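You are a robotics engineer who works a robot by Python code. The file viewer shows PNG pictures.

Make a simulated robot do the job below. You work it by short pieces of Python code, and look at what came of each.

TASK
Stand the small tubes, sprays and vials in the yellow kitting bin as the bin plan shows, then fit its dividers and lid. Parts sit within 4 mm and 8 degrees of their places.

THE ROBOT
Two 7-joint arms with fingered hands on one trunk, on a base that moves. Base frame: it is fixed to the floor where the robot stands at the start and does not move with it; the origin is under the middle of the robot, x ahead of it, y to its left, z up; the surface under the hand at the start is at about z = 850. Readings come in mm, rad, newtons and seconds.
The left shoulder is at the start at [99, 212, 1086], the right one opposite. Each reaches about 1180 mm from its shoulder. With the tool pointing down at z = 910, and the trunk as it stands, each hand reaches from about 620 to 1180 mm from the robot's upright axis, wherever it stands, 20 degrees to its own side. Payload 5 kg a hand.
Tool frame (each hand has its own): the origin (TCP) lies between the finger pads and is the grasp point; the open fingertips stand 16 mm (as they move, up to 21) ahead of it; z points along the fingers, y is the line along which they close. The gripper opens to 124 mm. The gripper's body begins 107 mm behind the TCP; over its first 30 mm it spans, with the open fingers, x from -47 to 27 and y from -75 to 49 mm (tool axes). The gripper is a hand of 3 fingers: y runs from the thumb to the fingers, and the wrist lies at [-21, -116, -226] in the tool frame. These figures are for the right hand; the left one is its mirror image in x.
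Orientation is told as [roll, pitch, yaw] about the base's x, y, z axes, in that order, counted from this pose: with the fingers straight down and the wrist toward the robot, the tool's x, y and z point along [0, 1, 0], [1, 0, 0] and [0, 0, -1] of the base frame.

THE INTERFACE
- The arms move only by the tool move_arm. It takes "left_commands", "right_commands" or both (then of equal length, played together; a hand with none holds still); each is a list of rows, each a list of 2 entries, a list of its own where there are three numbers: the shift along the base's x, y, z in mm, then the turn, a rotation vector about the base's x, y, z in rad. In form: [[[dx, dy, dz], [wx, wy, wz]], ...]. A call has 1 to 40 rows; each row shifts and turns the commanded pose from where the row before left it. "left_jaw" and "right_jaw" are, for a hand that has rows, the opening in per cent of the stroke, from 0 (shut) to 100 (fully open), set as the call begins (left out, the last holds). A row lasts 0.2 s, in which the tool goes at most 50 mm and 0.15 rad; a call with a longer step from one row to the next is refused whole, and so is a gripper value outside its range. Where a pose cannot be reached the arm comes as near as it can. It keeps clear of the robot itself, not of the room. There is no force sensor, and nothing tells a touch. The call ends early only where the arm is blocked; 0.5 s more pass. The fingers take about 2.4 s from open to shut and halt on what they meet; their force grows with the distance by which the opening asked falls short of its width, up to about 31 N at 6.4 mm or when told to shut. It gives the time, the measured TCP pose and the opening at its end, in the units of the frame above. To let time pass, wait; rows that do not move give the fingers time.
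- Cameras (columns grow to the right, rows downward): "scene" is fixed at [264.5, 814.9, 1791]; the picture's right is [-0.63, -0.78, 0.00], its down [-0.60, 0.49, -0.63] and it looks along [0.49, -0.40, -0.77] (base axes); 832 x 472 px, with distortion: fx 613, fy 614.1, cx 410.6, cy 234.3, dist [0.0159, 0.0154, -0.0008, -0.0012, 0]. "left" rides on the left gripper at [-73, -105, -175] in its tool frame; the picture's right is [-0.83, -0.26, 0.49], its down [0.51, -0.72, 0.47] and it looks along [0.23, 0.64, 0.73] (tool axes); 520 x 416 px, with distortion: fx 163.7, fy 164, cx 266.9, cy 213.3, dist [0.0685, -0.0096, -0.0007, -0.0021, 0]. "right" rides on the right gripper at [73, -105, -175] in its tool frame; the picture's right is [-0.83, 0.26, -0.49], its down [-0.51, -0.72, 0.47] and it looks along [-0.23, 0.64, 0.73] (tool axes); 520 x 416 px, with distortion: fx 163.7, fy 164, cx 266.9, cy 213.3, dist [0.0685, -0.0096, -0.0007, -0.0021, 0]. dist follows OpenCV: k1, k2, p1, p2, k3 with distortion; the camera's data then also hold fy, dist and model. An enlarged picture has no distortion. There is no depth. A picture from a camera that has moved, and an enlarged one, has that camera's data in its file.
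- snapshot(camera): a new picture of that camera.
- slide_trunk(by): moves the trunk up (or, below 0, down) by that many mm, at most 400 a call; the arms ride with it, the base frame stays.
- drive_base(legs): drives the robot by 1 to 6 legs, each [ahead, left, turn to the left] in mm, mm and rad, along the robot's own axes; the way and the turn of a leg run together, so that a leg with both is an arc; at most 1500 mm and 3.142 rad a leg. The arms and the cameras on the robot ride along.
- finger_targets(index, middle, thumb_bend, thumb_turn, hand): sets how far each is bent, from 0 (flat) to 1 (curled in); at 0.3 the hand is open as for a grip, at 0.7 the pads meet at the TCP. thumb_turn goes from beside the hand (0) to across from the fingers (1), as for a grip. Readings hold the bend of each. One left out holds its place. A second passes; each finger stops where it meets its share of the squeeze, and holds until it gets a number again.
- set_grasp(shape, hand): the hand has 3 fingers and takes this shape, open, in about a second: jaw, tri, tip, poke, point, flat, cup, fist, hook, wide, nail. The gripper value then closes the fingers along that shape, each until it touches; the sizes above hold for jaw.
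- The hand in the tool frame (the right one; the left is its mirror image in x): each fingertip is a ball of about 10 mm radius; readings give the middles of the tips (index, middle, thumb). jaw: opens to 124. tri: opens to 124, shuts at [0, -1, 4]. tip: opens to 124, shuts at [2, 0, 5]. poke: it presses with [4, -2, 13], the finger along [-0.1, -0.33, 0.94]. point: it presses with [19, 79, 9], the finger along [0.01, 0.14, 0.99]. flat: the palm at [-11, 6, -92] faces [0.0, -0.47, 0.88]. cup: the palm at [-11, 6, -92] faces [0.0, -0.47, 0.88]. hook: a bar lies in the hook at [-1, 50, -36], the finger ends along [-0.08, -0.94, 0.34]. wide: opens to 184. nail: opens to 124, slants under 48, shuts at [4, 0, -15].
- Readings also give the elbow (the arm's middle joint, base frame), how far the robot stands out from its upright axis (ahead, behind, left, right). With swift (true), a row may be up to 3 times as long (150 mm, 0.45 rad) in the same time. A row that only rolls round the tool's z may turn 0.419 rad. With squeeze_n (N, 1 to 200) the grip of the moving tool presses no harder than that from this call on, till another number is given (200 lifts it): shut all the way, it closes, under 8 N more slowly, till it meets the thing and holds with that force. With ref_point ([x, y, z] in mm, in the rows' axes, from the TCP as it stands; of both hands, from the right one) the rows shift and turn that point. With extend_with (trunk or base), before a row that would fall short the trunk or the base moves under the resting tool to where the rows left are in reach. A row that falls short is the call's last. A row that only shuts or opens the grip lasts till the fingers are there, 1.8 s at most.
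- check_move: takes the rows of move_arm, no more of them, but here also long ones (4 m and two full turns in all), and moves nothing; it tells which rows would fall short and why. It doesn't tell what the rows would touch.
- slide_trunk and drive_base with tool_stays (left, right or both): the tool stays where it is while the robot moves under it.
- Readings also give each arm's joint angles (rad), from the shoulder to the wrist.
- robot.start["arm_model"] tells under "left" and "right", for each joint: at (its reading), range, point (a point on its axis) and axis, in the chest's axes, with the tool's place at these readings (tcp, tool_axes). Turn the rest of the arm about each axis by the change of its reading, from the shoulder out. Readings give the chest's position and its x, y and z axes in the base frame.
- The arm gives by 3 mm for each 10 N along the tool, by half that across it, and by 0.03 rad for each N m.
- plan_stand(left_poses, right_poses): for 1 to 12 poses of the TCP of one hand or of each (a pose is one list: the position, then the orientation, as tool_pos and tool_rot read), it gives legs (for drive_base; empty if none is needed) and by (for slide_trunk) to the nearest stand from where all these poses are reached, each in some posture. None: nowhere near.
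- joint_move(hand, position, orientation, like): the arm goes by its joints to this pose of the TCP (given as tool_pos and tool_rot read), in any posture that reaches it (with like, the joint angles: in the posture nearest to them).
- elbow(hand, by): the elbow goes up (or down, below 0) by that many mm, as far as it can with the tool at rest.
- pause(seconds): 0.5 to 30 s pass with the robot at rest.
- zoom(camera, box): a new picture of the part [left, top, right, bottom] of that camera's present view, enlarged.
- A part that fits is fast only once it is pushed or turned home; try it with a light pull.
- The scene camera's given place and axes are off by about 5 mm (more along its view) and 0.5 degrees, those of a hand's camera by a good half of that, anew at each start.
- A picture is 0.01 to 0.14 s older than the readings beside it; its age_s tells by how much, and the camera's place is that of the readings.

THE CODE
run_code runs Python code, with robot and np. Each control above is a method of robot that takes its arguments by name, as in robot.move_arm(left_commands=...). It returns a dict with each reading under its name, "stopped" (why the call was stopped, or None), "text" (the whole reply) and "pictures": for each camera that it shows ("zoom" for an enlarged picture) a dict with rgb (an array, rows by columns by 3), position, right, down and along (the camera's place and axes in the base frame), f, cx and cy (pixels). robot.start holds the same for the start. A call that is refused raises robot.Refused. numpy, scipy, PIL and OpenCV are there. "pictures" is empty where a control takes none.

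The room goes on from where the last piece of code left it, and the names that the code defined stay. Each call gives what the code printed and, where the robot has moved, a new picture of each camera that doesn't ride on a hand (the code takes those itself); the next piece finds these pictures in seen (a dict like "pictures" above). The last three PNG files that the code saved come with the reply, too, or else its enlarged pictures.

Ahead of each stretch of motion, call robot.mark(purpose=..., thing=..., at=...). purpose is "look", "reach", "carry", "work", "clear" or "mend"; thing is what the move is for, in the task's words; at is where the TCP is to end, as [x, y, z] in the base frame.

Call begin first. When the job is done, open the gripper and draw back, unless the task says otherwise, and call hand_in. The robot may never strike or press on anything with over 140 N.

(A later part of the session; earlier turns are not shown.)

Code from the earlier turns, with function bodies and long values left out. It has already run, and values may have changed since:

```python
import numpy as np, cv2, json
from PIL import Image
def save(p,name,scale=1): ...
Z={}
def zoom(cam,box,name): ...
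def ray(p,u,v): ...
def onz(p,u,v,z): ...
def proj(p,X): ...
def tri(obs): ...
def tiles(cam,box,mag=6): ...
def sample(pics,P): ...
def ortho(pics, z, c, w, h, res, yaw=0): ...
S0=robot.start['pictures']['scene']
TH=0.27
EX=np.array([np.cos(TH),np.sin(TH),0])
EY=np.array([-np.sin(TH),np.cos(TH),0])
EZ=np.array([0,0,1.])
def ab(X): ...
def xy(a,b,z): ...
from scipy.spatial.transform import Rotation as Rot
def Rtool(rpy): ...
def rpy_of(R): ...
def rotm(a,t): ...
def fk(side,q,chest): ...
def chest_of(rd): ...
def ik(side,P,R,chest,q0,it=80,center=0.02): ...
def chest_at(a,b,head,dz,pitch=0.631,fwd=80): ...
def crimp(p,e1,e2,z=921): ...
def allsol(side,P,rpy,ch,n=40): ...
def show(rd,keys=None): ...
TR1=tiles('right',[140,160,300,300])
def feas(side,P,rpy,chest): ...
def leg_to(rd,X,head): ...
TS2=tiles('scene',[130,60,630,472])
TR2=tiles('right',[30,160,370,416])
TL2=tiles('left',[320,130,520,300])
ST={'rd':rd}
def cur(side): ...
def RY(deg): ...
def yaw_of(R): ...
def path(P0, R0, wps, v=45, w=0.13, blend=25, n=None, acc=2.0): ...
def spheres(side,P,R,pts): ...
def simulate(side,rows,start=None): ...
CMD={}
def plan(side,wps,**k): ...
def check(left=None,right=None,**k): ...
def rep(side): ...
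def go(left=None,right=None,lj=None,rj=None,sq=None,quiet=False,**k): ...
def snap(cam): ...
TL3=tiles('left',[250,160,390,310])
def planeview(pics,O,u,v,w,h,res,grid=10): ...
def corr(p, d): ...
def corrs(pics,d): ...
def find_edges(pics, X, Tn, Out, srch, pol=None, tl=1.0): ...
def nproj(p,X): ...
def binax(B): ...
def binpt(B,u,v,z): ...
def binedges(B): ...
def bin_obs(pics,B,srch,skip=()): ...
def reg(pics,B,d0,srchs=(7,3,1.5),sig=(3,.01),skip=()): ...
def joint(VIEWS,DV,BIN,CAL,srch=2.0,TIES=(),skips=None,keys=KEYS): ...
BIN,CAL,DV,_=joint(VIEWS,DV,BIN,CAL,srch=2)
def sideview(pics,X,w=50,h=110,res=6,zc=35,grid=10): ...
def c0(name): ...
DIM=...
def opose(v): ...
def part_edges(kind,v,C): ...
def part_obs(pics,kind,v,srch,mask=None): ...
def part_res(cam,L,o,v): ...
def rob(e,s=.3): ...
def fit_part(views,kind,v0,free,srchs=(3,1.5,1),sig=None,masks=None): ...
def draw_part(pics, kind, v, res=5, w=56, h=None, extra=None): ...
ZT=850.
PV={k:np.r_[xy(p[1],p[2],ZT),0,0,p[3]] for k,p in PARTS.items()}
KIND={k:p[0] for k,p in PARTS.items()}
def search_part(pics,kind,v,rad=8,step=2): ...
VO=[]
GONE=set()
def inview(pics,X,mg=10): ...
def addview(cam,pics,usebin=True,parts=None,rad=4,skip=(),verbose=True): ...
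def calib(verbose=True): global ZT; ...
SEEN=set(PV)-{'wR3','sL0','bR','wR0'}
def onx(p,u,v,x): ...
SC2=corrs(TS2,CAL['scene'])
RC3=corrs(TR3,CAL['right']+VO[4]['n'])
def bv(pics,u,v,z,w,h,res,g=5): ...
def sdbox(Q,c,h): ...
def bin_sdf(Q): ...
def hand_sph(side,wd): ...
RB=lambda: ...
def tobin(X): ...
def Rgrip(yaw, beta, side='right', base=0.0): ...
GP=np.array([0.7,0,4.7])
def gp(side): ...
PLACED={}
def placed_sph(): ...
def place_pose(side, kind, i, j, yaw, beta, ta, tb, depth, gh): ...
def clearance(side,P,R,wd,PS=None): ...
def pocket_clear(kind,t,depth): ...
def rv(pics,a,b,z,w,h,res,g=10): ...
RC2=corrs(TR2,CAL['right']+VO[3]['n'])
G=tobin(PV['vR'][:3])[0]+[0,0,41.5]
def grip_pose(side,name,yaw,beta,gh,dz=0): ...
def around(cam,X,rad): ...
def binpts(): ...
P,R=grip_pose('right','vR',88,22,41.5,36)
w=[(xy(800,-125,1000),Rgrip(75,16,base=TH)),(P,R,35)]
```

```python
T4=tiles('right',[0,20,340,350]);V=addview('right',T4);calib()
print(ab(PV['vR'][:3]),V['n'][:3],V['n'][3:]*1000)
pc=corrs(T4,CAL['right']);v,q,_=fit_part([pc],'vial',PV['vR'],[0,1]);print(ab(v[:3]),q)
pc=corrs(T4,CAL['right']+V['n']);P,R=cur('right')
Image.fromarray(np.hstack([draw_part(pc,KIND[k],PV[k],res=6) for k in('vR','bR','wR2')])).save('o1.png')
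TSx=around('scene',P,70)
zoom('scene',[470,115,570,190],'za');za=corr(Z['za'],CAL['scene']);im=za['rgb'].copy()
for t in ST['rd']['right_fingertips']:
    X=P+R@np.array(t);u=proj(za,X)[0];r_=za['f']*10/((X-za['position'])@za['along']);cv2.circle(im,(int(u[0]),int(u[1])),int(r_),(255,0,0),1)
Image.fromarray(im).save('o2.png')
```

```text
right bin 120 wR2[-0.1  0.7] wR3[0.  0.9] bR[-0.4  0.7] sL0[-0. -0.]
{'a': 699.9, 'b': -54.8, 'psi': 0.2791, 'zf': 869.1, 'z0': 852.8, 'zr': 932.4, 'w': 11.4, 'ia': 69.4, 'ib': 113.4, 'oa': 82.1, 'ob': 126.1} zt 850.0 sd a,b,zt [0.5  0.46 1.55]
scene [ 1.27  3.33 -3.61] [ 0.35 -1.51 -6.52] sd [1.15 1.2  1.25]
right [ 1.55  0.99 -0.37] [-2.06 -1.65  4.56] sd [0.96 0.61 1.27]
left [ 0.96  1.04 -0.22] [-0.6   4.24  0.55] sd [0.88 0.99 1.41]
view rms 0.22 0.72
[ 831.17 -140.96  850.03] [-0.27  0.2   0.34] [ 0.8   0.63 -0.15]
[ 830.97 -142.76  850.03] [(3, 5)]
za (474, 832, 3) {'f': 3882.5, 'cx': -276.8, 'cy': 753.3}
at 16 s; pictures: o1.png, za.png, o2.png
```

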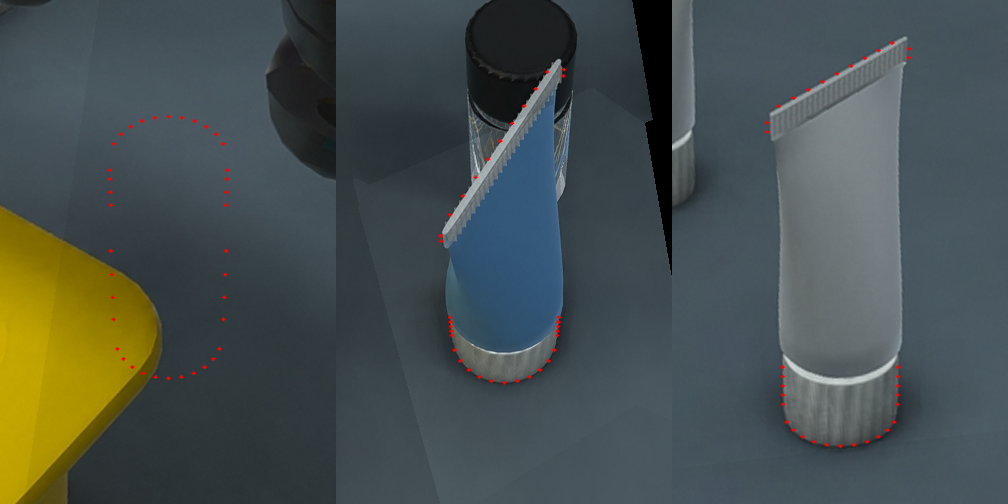

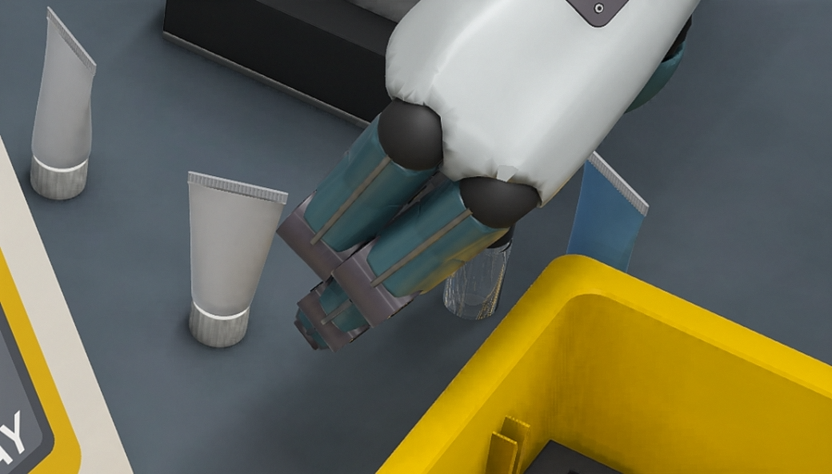

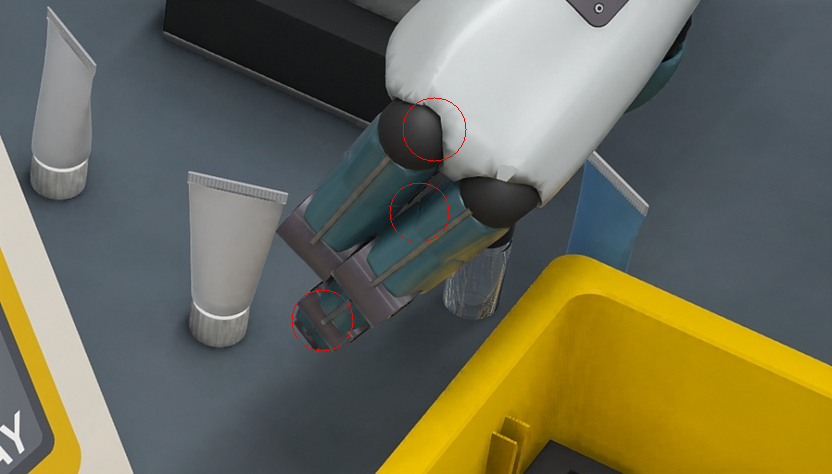

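```python
X=onz(corr(snap('right'),CAL['right']),461/2,583/2,896);print(ab(X))
v=PV['vR'].copy();v[:2]=X[:2];v=search_part(pc,'vial',v,rad=4)
v,q,_=fit_part([pc],'vial',v,[0,1]);print(ab(v[:3]),q)
TSx=tiles('scene',[450,100,630,300]);sc=corrs(TSx,CAL['scene'])
v2,q,_=fit_part([sc],'vial',v,[0,1]);print(ab(v2[:3]),q)
Image.fromarray(np.hstack([draw_part(pc,'vial',v,res=6),draw_part(sc,'vial',v,res=6)])).save('o1.png')
for k in('wR1','wR2','bR','wR0'):
    w,q,_=fit_part([sc],'tube',PV[k],[0,1,5]);print(k,ab(w[:3]-PV[k][:3]),q)
d,o,e=reg(TSx,BIN,CAL['scene'],srchs=(2,1.2));print(d-CAL['scene'],len(o),e)
```

```text
[ 823.84 -200.64  896.  ]
[ 818.92 -203.43  850.03] [(0, 0)]
[ 820.43 -207.27  850.03] [(12, 19)]
wR1 [-0.03 -0.01  0.  ] [(32, 33)]
wR2 [0.02 0.04 0.  ] [(34, 34)]
bR [-2.17  1.11  0.  ] [(21, 25)]
wR0 [ 0.   -0.02  0.  ] [(19, 30)]
[-0.23  0.37  0.15  0.    0.    0.  ] 133 0.039528371991353194
at 16 s; pictures: o1.png
```

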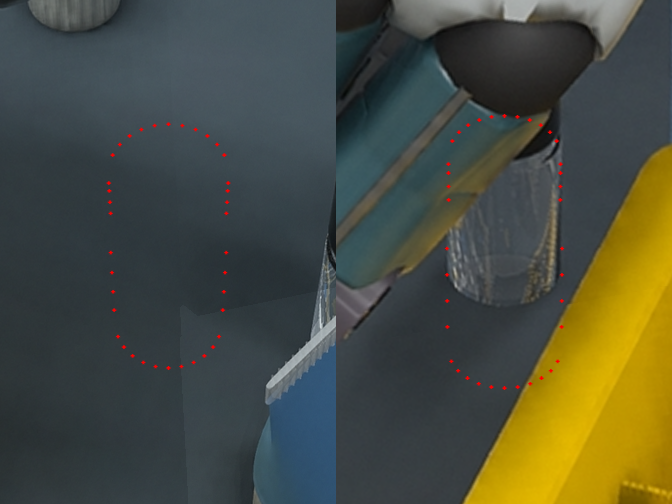

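```python
s_=robot.snapshot(camera='right');print(s_.get('time_s'),s_['text'][:300]);save(s_['pictures']['right'],'r.png',2)
zoom('right',[150,250,280,354],'zb');zoom('scene',[470,115,570,190],'za')
```

```text
None taken
zb (417, 520, 3) {'f': 676.9, 'cx': 465.7, 'cy': -143.8}
za (474, 832, 3) {'f': 3882.5, 'cx': -276.8, 'cy': 753.3}
at 16 s; pictures: r.png, zb.png, za.png
```

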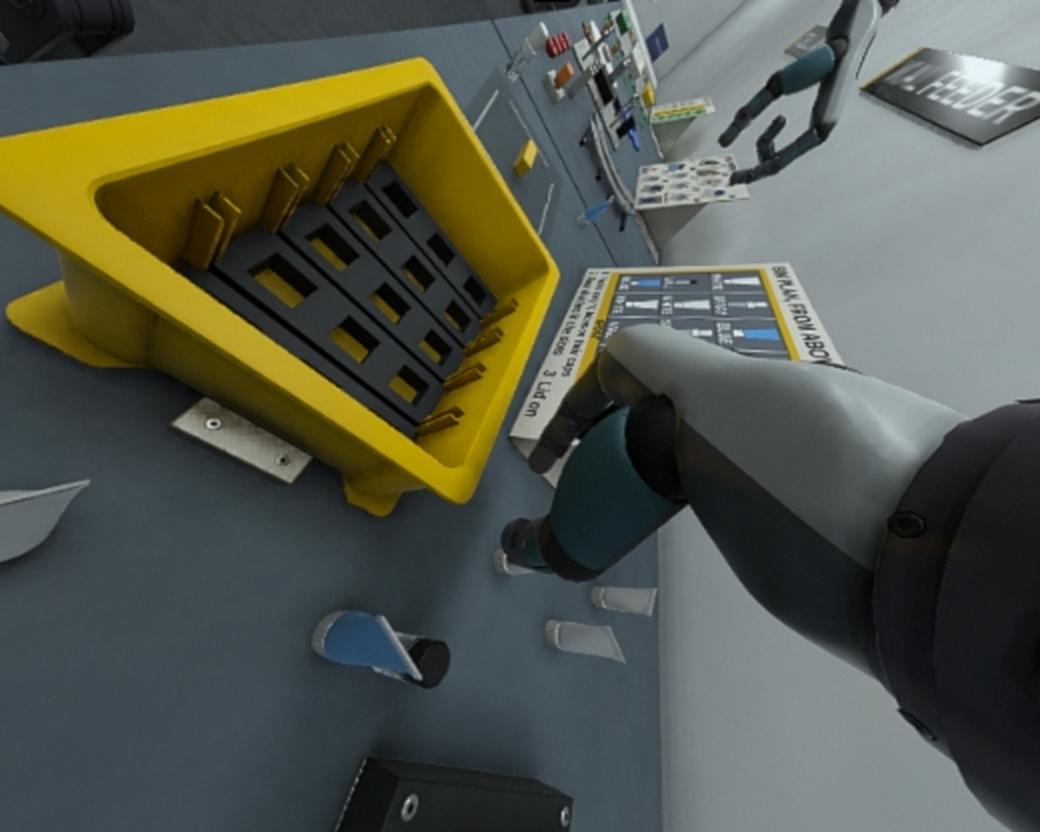

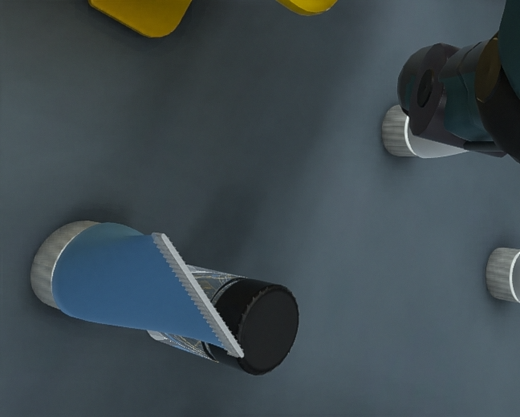

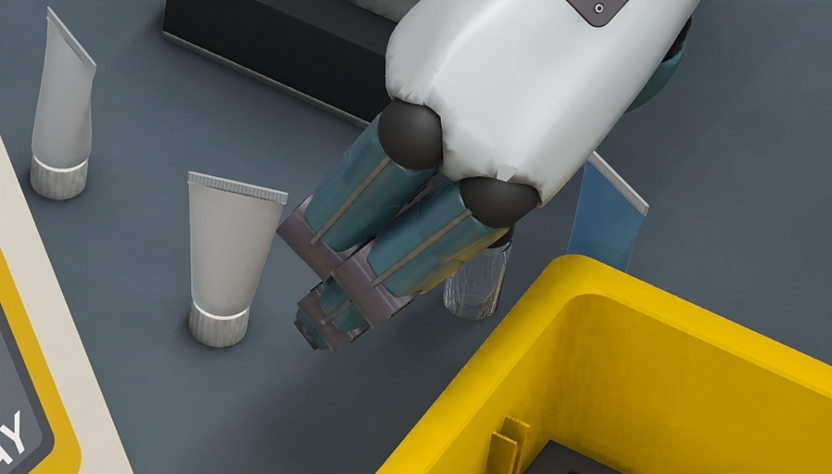

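```python
X=onz(corr(Z['zb'],CAL['right']),268,328,896);print(ab(X))
v=PV['vR'].copy();v[:2]=X[:2]
pc=corrs(around('right',v[:3]+[0,0,25],60),CAL['right']+VO[-1]['n'])
v,q,_=fit_part([pc],'vial',v,[0,1]);print(ab(v[:3]),q)
v2,q,_=fit_part([sc,pc],'vial',v,[0,1]);print(ab(v2[:3]),q)
Image.fromarray(np.hstack([draw_part(pc,'vial',v,res=6),draw_part(sc,'vial',v,res=6)])).save('o1.png')
PV['vRold']=PV['vR'].copy();KIND['vRold']='vial';GONE.add('vRold');SEEN.add('vRold')
for V in VO:
    if 'vR' in V['parts']:V['parts']['vRold']=V['parts'].pop('vR')
PV['vR']=v2
def part_sph(kind,c,yw):
    S=[];H=DIM[kind]['H']
    if kind=='tube':
        d=np.array([-np.sin(np.radians(yw)),np.cos(np.radians(yw)),0])
        for zz in np.linspace(14,H-1.5,12):
            f=(zz-14)/(H-5-14);r=max(1.5,10*(1-f)+1);hw=10+6.75*min(f,1)
            for t in np.linspace(-1,1,11):S.append(np.r_[c+zz*EZ+d*t*max(0,hw-r),r])
    else:
        r=DIM[kind]['rt']
        for zz in np.linspace(10,H-r,8):S.append(np.r_[c+zz*EZ,(9.6 if zz<46 else r)])
        for t in np.linspace(0,6.28,12):S.append(np.r_[c+(H-3)*EZ+(r-3)*np.array([np.cos(t),np.sin(t),0]),3.5])
    return S
DPSI=lambda:np.degrees(BIN['psi']-TH)
def world_sph(skip=()):
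    S=[]
    for k in PV:
        if k not in GONE and k not in skip:S+=part_sph(KIND[k],tobin(PV[k][:3])[0],PV[k][5]-DPSI())
    for (i,j),(kind,yw) in PLACED.items():S+=[s+[0,0,0,1] for s in part_sph(kind,np.array([i*42,j*44,BIN['z0']]),yw)]
    return np.array(S).reshape(-1,4)
RACK=dict(a=912.7,b=-352.5)
def wclear(side,P,R,wd,PS):
    Pb=tobin(P)[0];Rb=RB().T@R;c,k=clearance(side,Pb,Rb,wd,PS)
    S=hand_sph(side,wd);Q=(P+S[:,:3]@R.T)@np.stack([EX,EY,EZ],1)
    c2=(np.minimum(sdbox(Q,np.array([912.7,-352.5,867]),np.array([75,78,18])),sdbox(Q,np.array([912.7,-352.5,885]),np.array([65,56,35])))-S[:,3]).min()
    return min(c,c2)
PS=world_sph(['vR'])
for bet in(18,22):
    print(bet,[(yaw,round(float(wclear('right',*grip_pose('right','vR',yaw,bet,41.5),32,PS)),1)) for yaw in range(-90,181,15)])
```

```text
[ 825.73 -238.03  896.  ]
[ 826.46 -237.93  850.03] [(29, 30)]
[ 826.44 -237.92  850.03] [(8, 19), (29, 30)]
18 [(-90, 6.3), (-75, 4.3), (-60, 6.0), (-45, 7.2), (-30, 0.5), (-15, -6.4), (0, -12.9), (15, -11.5), (30, -4.6), (45, 1.9), (60, 8.5), (75, 11.2), (90, 5.6), (105, 2.8), (120, 4.5), (135, 5.6), (150, -4.8), (165, -9.3), (180, -12.8)]
22 [(-90, 6.0), (-75, 4.3), (-60, 6.0), (-45, 7.3), (-30, 0.6), (-15, -6.3), (0, -12.8), (15, -11.6), (30, -5.1), (45, 1.5), (60, 8.1), (75, 11.3), (90, 5.6), (105, 2.8), (120, 4.5), (135, 3.1), (150, -6.6), (165, -9.9), (180, -12.7)]
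at 16 s; pictures: o1.png
```

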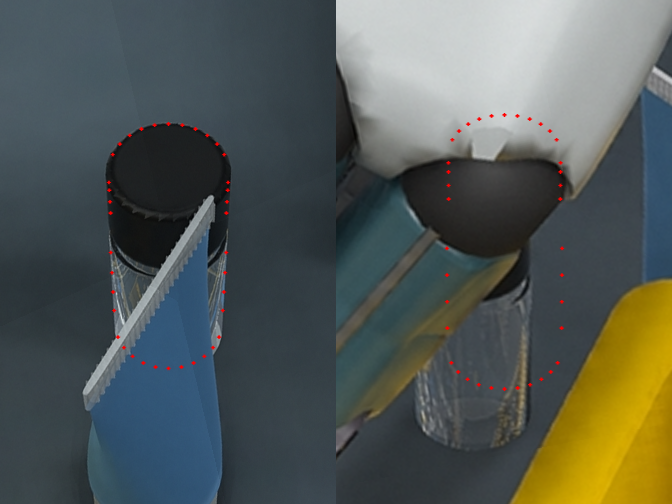

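```python
ST['rd']=robot.pause(seconds=0.5);print(ST['rd']['time_s']);rep('right')
pc=corrs(around('right',v[:3]+[0,0,25],70),CAL['right']);sc=corrs(around('scene',v[:3]+[0,0,25],70),CAL['scene'])
v,q,_=fit_part([pc],'vial',PV['vR'],[0,1]);print(ab(v[:3]),q)
Image.fromarray(np.hstack([draw_part(pc,'vial',v,res=5,w=100,h=100),draw_part(sc,'vial',v,res=5,w=100,h=100)])).save('o1.png')
save(snap('right'),'r.png',2)
```

```text
17.0
right ab [ 829.3 -141.1  932.2] yaw 88.0 z-axis [21.5 -0.9] gap 35.9 tips [[1.3, 28.4, 6.3], [0.0, -29.9, 3.1]] elbow [ 356. -437. 1169.] err [-1.5  0.1 -0.2]
[ 826.62 -238.03  850.03] [(29, 31)]
at 17 s; pictures: scene, o1.png, r.png
```

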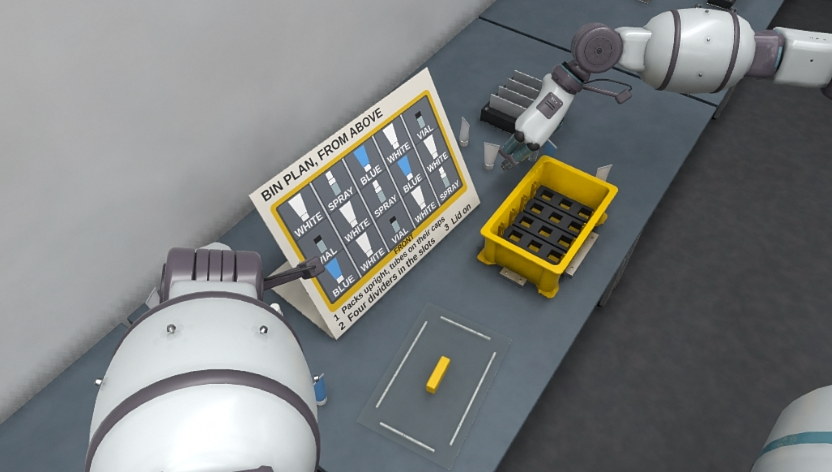

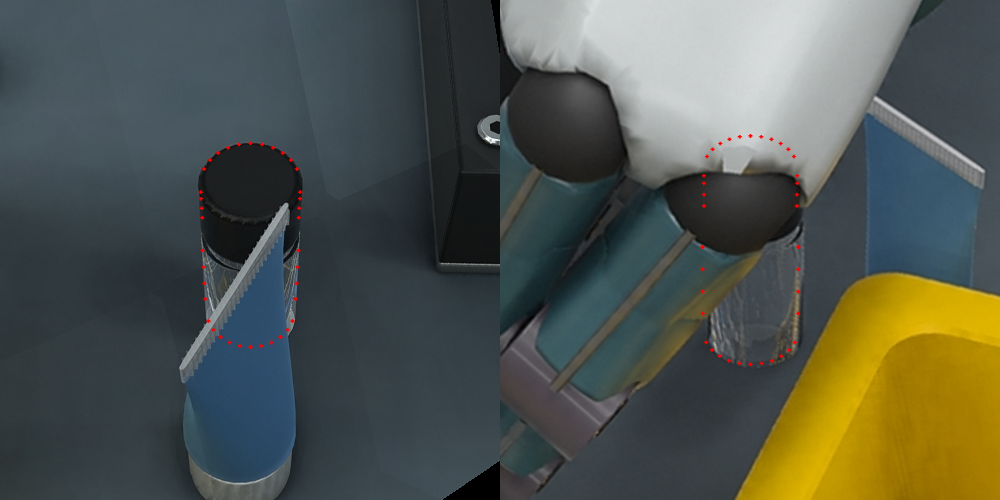

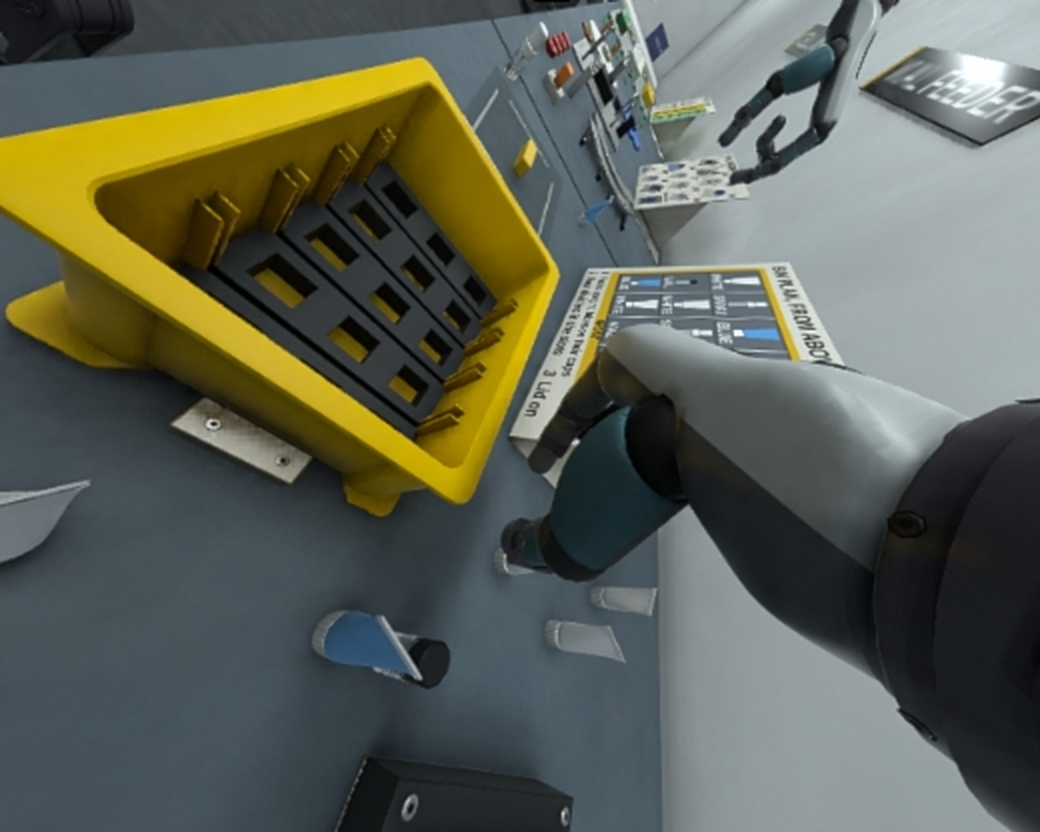

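```python
def pathclear(side,wps,wd,skip=(),**k):
    rows=plan(side,wps,**k);P,R=CMD.get(side) or cur(side);PS=world_sph(skip);m=[]
    for dp,dr in rows:
        mm=1e9
        for s in range(3):
            P=P+np.array(dp)/3;R=Rot.from_rotvec(np.array(dr)/3).as_matrix()@R;mm=min(mm,wclear(side,P,R,wd,PS))
        m.append(round(float(mm),1))
    return m
PV['vR'][:2]=(v[:2]+PV['vR'][:2])/2
P,R=grip_pose('right','vR',72,22,41.5,36)
w=[(xy(830,-190,945),Rgrip(80,22,base=TH),30),(P,R,30)]
print(pathclear('right',w,36));check(right=w)
robot.mark(purpose='reach',thing='vial',at=[float(x) for x in grip_pose('right','vR',72,22,41.5)[0]])
r=go(right=w)
T5=tiles('right',[0,20,340,350]);V=addview('right',T5);calib()
pc=corrs(T5,CAL['right']);v,q,_=fit_part([pc],'vial',PV['vR'],[0,1]);print(ab(v[:3]),ab(PV['vR'][:3]),q)
Image.fromarray(draw_part(pc,'vial',v,res=6,w=100,h=100)).save('o1.png')
```

```text
[31.3, 34.8, 21.2, 12.7, 13.4]
right 5 board 84 wall 371 elbowz 1171 marg 0.76 elbow [ 305. -459. 1187.] q [ 1.35  1.23 -1.09  1.75  1.72 -0.84 -1.16] | ['every row is in reach']
right ab [ 825.  -237.3  930.4] yaw 72.1 z-axis [20.4 -6.7] gap 35.9 tips [[1.3, 28.4, 6.3], [0.0, -29.9, 3.1]] elbow [ 305. -457. 1192.] err [-0.5  0.3 -1.7]
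right bin 57 vR[0.3 0.9] wR1[0.6 0.8] bR[0.3 0.7] wR0[0.8 1.1] bL1[1.6 3.7]
{'a': 699.9, 'b': -54.6, 'psi': 0.2795, 'zf': 868.9, 'z0': 852.6, 'zr': 932.3, 'w': 11.4, 'ia': 69.4, 'ib': 113.5, 'oa': 82.0, 'ob': 126.1} zt 849.8 sd a,b,zt [0.48 0.43 1.51]
scene [ 1.49  3.45 -3.68] [ 0.23 -1.82 -6.81] sd [1.13 1.16 1.22]
right [ 1.5   1.11 -0.33] [-1.83 -2.16  4.25] sd [0.93 0.57 1.25]
left [ 1.03  1.27 -0.25] [-0.83  3.98  0.34] sd [0.86 0.94 1.39]
view rms 0.23 0.76
[ 826.83 -237.11  849.81] [ 826.74 -237.49  849.81] [(22, 27)]
at 19 s; pictures: scene, o1.png
```

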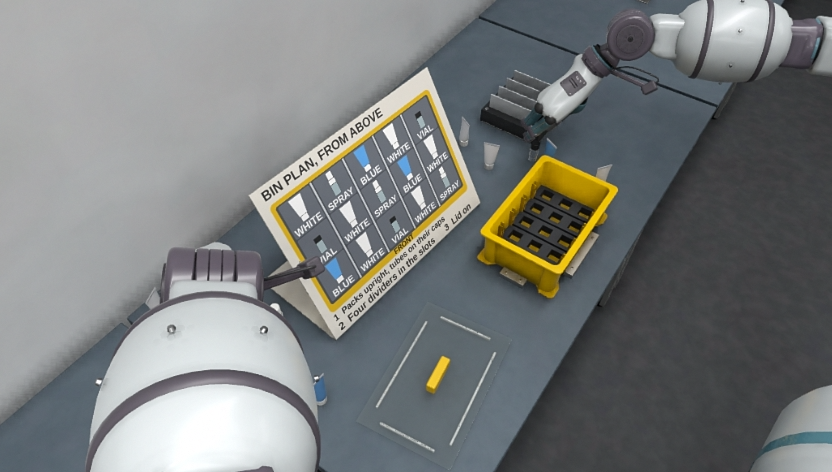

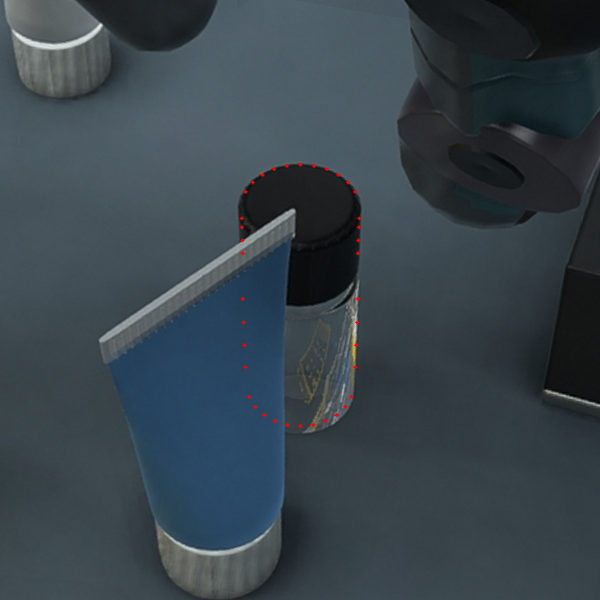

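```python
SC2=corrs(TS2,CAL['scene']);LC3=corrs(TL3,CAL['left']+VO[7]['n']);LC2=corrs(TL2,CAL['left']+VO[6]['n'])
def resid(pics,kind,v):
    v,q,(ob,es)=fit_part([pics],kind,v,[0,1],srchs=(2,1.5,1.5));L,o,tag=ob[0];e=-es[0]
    def m(k): return round(float(np.median(e[k])),2) if k.sum() else None
    return 'low',m((tag==0)&(L[:,2]<30)),'mid',m((tag==0)&(L[:,2]>=30)&(L[:,2]<50)),'hi',m((tag==0)&(L[:,2]>=50)),'bot',m(tag==1),'top',m(tag==2),'ends',m(tag==3)
for k in('vL1','vL2','sL1','wL1','bL1','bL2'):
    for n,p in(('S',SC2),('L3',LC3),('L2',LC2)): print(k,n,*resid(p,KIND[k],PV[k]))
print(*resid(pc,'vial',PV['vR']))
print(*resid(corrs(T4,CAL['right']+VO[8]['n']),'tube',PV['wR2']))
```

```text
vL1 S low -0.03 mid 0.23 hi None bot 0.54 top 0.1 ends None
vL1 L3 low 0.18 mid 0.12 hi None bot 0.44 top 0.12 ends None
vL1 L2 low 0.12 mid -0.01 hi None bot 0.7 top 0.07 ends None
vL2 S low -0.0 mid 0.21 hi None bot 0.78 top 0.18 ends None
vL2 L3 low 0.16 mid 0.05 hi None bot 0.68 top 0.23 ends None
vL2 L2 low 0.26 mid -0.05 hi None bot 0.61 top 0.1 ends None
sL1 S low -0.05 mid 0.14 hi 0.04 bot 0.12 top 0.04 ends None
sL1 L3 low 0.07 mid 0.19 hi 0.08 bot 0.11 top 0.1 ends None
sL1 L2 low 0.09 mid 0.22 hi 0.08 bot 0.06 top 0.14 ends None
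wL1 S low -0.02 mid None hi None bot -0.07 top -0.08 ends -0.2
wL1 L3 low -0.0 mid None hi None bot -0.09 top -0.08 ends 0.08
wL1 L2 low -0.03 mid None hi None bot -0.01 top -0.01 ends -0.26
bL1 S low -0.0 mid None hi None bot -0.1 top -0.12 ends -0.24
bL1 L3 low 0.58 mid None hi None bot -0.18 top -0.1 ends -0.13
bL1 L2 low 0.03 mid None hi None bot -0.05 top -0.08 ends -0.51
bL2 S low -0.01 mid None hi None bot -0.04 top -0.04 ends 0.02
bL2 L3 low -0.02 mid None hi None bot -0.1 top -0.06 ends -0.15
bL2 L2 low -0.08 mid None hi None bot 0.01 top 0.0 ends 0.01
low -0.04 mid 0.16 hi None bot 0.96 top 0.11 ends None
low -0.02 mid None hi None bot -0.01 top -0.05 ends -0.5
at 19 s; pictures: none, as the robot has not moved
```

```python
DIM['vial']=dict(H=47.,rt=9.4,rb=9.65,sides=[(6,9.65),(12,9.65),(18,9.65),(24,9.65),(36,9.4),(39,9.4),(42,9.4),(44,9.4)])
DIM['spray'].update(rt=8.3,rb=9.65,sides=[(6,9.65),(12,9.65),(18,9.65),(24,9.65),(36,9.8),(40,9.8),(44,9.8),(58,8.3),(62,8.3),(66,8.3)]);DIM['tube']['hw']=16.55
for k in('vL1','vL2'):
    for n,p in(('S',SC2),('L3',LC3)): print(k,n,*resid(p,KIND[k],PV[k]))
PV['vR'][2]=ZT
v,q,_=fit_part([pc],'vial',PV['vR'],[0,1]);print(ab(v[:3]),q);PV['vR']=v
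P,R=grip_pose('right','vR',72,22,42.)
print(pathclear('right',[(P,R,15)],36,skip=['vR']))
r=go(right=[(P+[0,0,0.6],R,15)])
def hold(side,jaw,sq=None,n=1):
    kw={side+'_commands':[[[0,0,0],[0,0,0]]]*n,side+'_jaw':float(jaw)}
    if sq:kw['squeeze_n']=sq
    r=robot.move_arm(**kw);ST['rd']=r;rep(side);return r
zoom('right',[200,200,320,296],'zb')
```

```text
vL1 S low -0.12 mid 0.08 hi None bot 0.03 top 0.03 ends None
vL1 L3 low 0.1 mid -0.04 hi None bot 0.02 top 0.0 ends None
vL2 S low -0.03 mid 0.04 hi None bot 0.13 top 0.07 ends None
vL2 L3 low 0.06 mid -0.11 hi None bot 0.06 top 0.02 ends None
[ 825.56 -237.45  849.81] [(30, 30)]
[14.3, 12.8, 12.9, 13.3]
right ab [ 823.3 -237.3  897.2] yaw 72.1 z-axis [20.4 -6.7] gap 35.9 tips [[1.3, 28.4, 6.3], [0.0, -29.9, 3.1]] elbow [ 305. -455. 1178.] err [-1.2 -0.2  0.2]
zb (417, 520, 3) {'f': 717.0, 'cx': 288.8, 'cy': 59.4}
at 20 s; pictures: scene, zb.png
```

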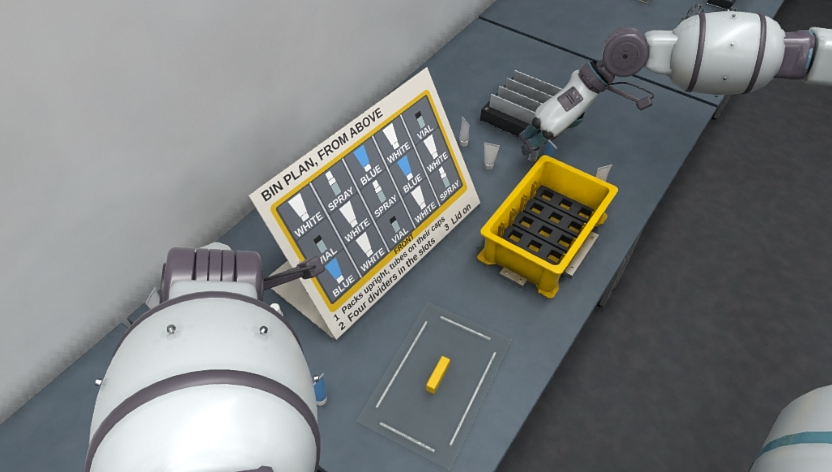

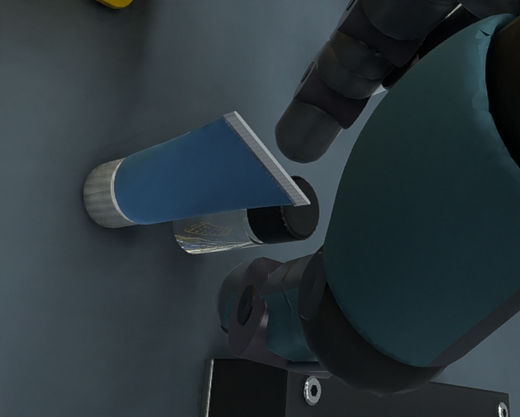

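```python
def look(side,X,rad=55,scene=True):
    pc=corrs(around(side,X,rad),CAL[side]);sc=corrs(around('scene',X,rad),CAL['scene']) if scene else None
    return pc,sc
pc,sc=look('right',PV['vR'][:3]+[0,0,25])
v,q,_=fit_part([pc],'vial',PV['vR'],[0,1],srchs=(2,1.2));print(ab(v[:3]),q)
P,R=cur('right');print('grip point in tool',R.T@(v[:3]+42*EZ-P),R.T@(PV['vR'][:3]+42*EZ-P))
Image.fromarray(np.hstack([draw_part(pc,'vial',v,res=6,w=90,h=100),draw_part(sc,'vial',v,res=6,w=90,h=100)])).save('o1.png')
```

```text
[ 827.03 -236.4   849.81] [(25, 29)]
grip point in tool [-0.99  2.01  6.21] [0.01 0.55 5.81]
at 20 s; pictures: o1.png
```

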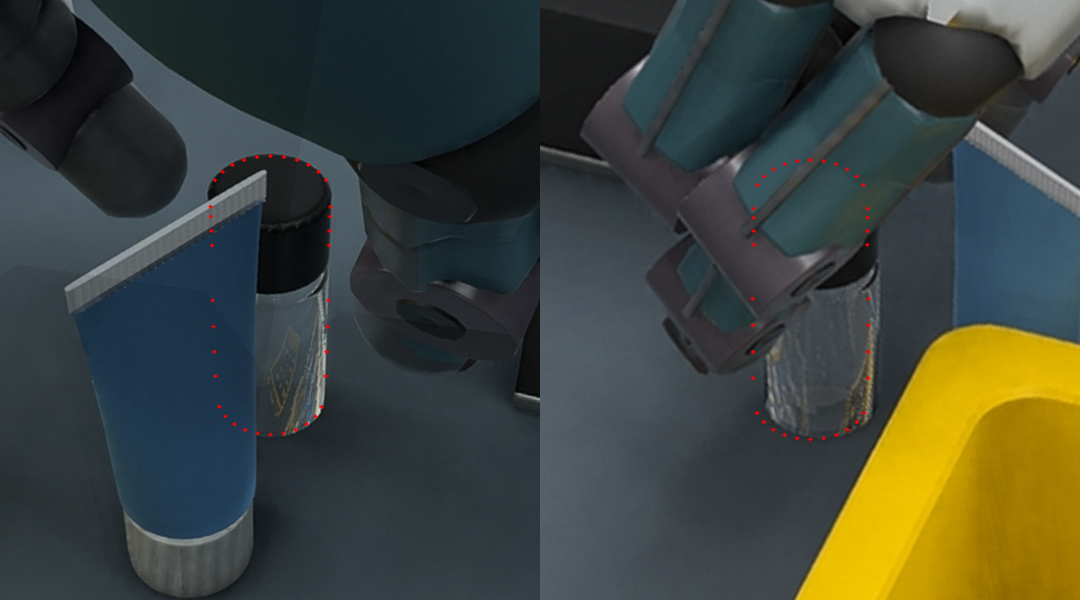

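```python
r=hold('right',0,8)
P,R=CMD['right']
robot.mark(purpose='carry',thing='vial',at=[float(x) for x in binpt(BIN,34,-80,908)])
Pg,Rg=cur('right');HELD=dict(side='right',kind='vial',O=Rg.T@(PV['vR'][:3]-Pg),R=Rg.T@opose(PV['vR'])[1])
print(ST['rd']['right_bend'])
zoom('right',[200,200,320,296],'zb')
```

```text
right ab [ 823.4 -237.6  897.1] yaw 72.1 z-axis [20.4 -6.7] gap 14.0 tips [[2.9, 13.0, 5.1], [0.2, -20.5, 3.0]] elbow [ 305. -455. 1178.] err [-1.1 -0.5  0.1]
[0.66, 0.97, 0.63, 1.0]
zb (417, 520, 3) {'f': 717.0, 'cx': 288.8, 'cy': 59.4}
at 22 s; pictures: scene, zb.png
```

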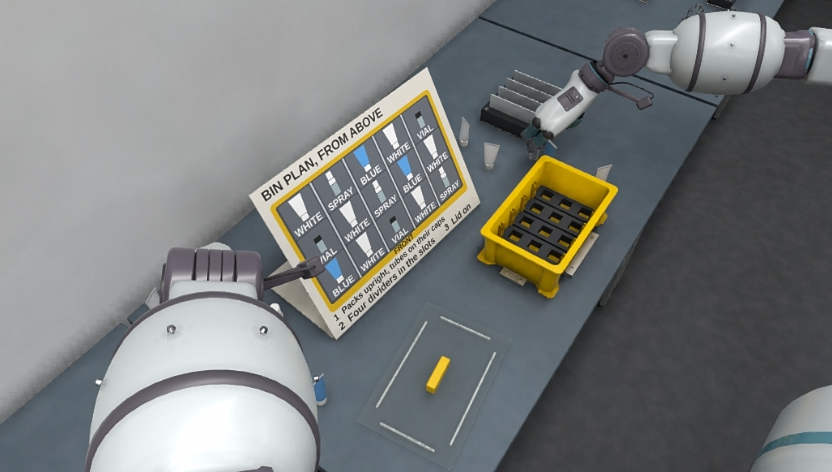

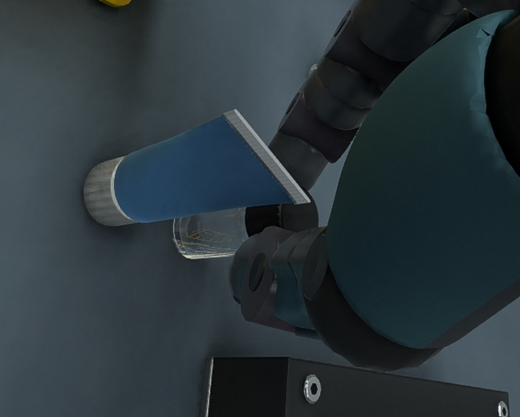

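```python
pc,sc=look('right',PV['vR'][:3]+[0,0,25])
v0=PV['vR'].copy()
v,q,_=fit_part([pc,sc],'vial',v0,[0,1,2,3,4],srchs=(4,2,1.2));print(ab(v[:3]),np.degrees(v[3:5]),q)
Image.fromarray(np.hstack([draw_part(pc,'vial',v,res=6,w=90,h=100),draw_part(sc,'vial',v,res=6,w=90,h=100)])).save('o1.png')
```

```text
[ 825.01 -239.03  852.03] [ 2.64 -0.18] [(19, 28), (15, 21)]
at 22 s; pictures: o1.png
```

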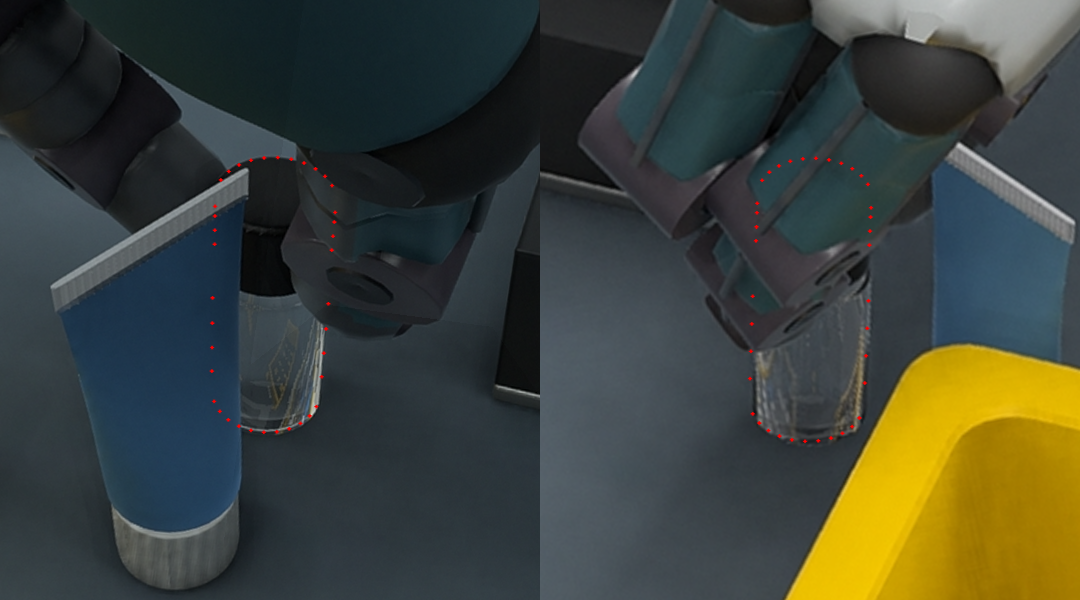

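```python
def set_held(side,kind,v):
    P,R=cur(side);O,Ro=opose(v);HELD.update(side=side,kind=kind,O=R.T@(O-P),R=R.T@Ro);HH[side]=dict(HELD)
HH={}
def v_of(O,Ro):
    z=Ro[:,2];ax=np.cross(EZ,z);n=np.linalg.norm(ax);rv_=ax/n*np.arctan2(n,z[2]) if n>1e-9 else np.zeros(3)
    Rz=Rot.from_rotvec(rv_).as_matrix().T@Ro
    return np.r_[O,rv_[:2],np.degrees(np.arctan2(Rz[1,0],Rz[0,0])-TH)]
def held_v(side,pose=None):
    P,R=pose or cur(side);h=HH[side];return v_of(P+R@h['O'],R@h['R'])
def tool_for(side,i,j,yaw,ta,tb,depth,du=0,dv=0):
    # tool pose that puts the held part in pocket i,j with the given tilt and depth; yaw = closing direction in the bin frame
    h=HH[side];Rt=Rot.from_rotvec(np.radians([-tb,ta,0])).as_matrix();ax=Rt[:,2]
    dd=max(depth,0);M=np.array([i*42+du,j*44+dv,BIN['zf']-dd/2]);B0=M-ax*(depth-dd/2)/ax[2]
    za=h['R'][:,2];yy=np.array([0,1.,0]);yy=yy-za*(yy@za);yy/=np.linalg.norm(yy);Ft=np.stack([yy,np.cross(za,yy),za],1)
    Fw=RB()@Rt@Rot.from_euler('z',np.radians(yaw)).as_matrix();R=Fw@Ft.T
    return binpt(BIN,*B0)-R@h['O'],R
set_held('right','vial',v)
Pt,Rt=tool_for('right',1,-2,46,-11,11,6)
P,R=CMD['right']
Ph,Rh=tool_for('right',1,-2,46,-11,11,-35)
w=[(P+[0,0,30],R,20),(P+[0,0,95],R,35),(Ph+[0,0,55],Rh,35),(Ph,Rh,25)]
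print(ab(Ph),pathclear('right',w,19,skip=['vR']));check(right=w)
print('final clear',wclear('right',Pt,Rt,20,world_sph(['vR'])))
def partpath(side,wps,**k):
    rows=plan(side,wps,**k);P,R=CMD[side];h=HH[side];m=[];S=np.array(part_sph(h['kind'],np.zeros(3),0));t=np.linspace(0,6.28,10)
    S=np.vstack([S,np.c_[8*np.cos(t),8*np.sin(t),t*0+2,t*0+2]]);PS=world_sph([h.get('name')])
    for dp,dr in rows:
        mm=1e9
        for s in range(3):
            P=P+np.array(dp)/3;R=Rot.from_rotvec(np.array(dr)/3).as_matrix()@R
            Q=tobin(P+(h['O']+S[:,:3]@h['R'].T)@R.T);c=bin_sdf(Q+[0,0,0])-S[:,3]
            c=np.minimum(c,(np.linalg.norm(Q[:,None]-PS[None,:,:3],axis=2)-PS[None,:,3]).min(1)-S[:,3]) if len(PS) else c
            mm=min(mm,c.min())
        m.append(round(float(mm),1))
    return m
HH['right']['name']='vR';GONE.add('vR');print(partpath('right',w))
```

```text
[ 727.88 -123.59  946.7 ] [7.6, 7.7, 17.4, 41.0, 53.1, 48.4, 48.8, 50.4, 42.4, 23.8, 18.2]
right 11 board 126 wall 374 elbowz 1174 marg 0.14 elbow [ 289. -460. 1174.] q [ 1.27  1.25 -1.16  2.35  0.5  -1.04  0.15] | ['every row is in reach']
final clear 1.2511207579659533
[4.9, 10.0, 10.8, 13.4, 29.7, 19.2, 19.7, 22.6, 24.8, 20.2, 18.0]
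at 22 s; pictures: scene
```

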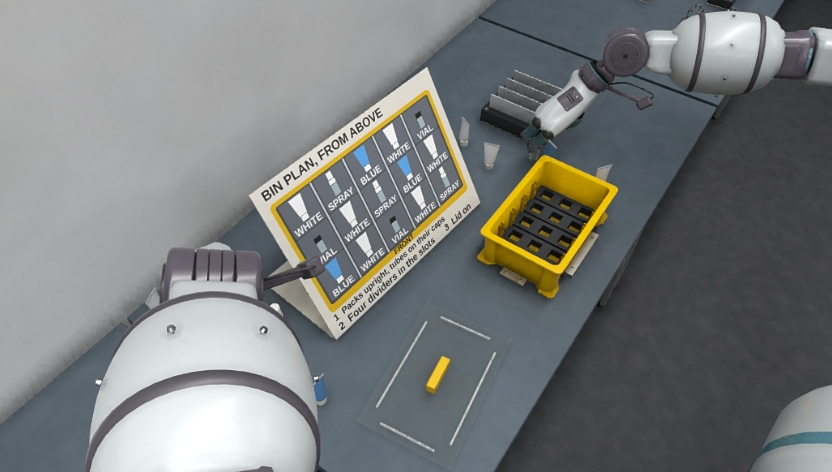

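```python
r=go(right=w)
v=held_v('right');pc,sc=look('right',v[:3]+[0,0,15],70)
v2,q,_=fit_part([pc],'vial',v,[0,1,2,3,4],srchs=(3,2,1.2),sig=[1.5,1.5,1.5,.05,.05,1]);print(ab(v[:3]),np.degrees(v[3:5]),ab(v2[:3]),np.degrees(v2[3:5]),q)
Image.fromarray(np.hstack([draw_part(pc,'vial',v2,res=6,w=90,h=110),draw_part(sc,'vial',v2,res=6,w=90,h=110)])).save('o1.png')
save(snap('right'),'r.png',2)
```

```text
right ab [ 723.6 -123.7  945.9] yaw 45.8 z-axis [ 23.5 -26.1] gap 14.0 tips [[2.9, 13.0, 5.1], [0.2, -20.5, 3.0]] elbow [ 289. -460. 1178.] err [-4.3 -0.1 -0.8]
[ 731.59 -135.58  903.11] [ -7.65 -13.7 ] [ 730.82 -137.03  902.45] [ -8.67 -12.83] [(33, 38)]
at 25 s; pictures: scene, o1.png, r.png
```

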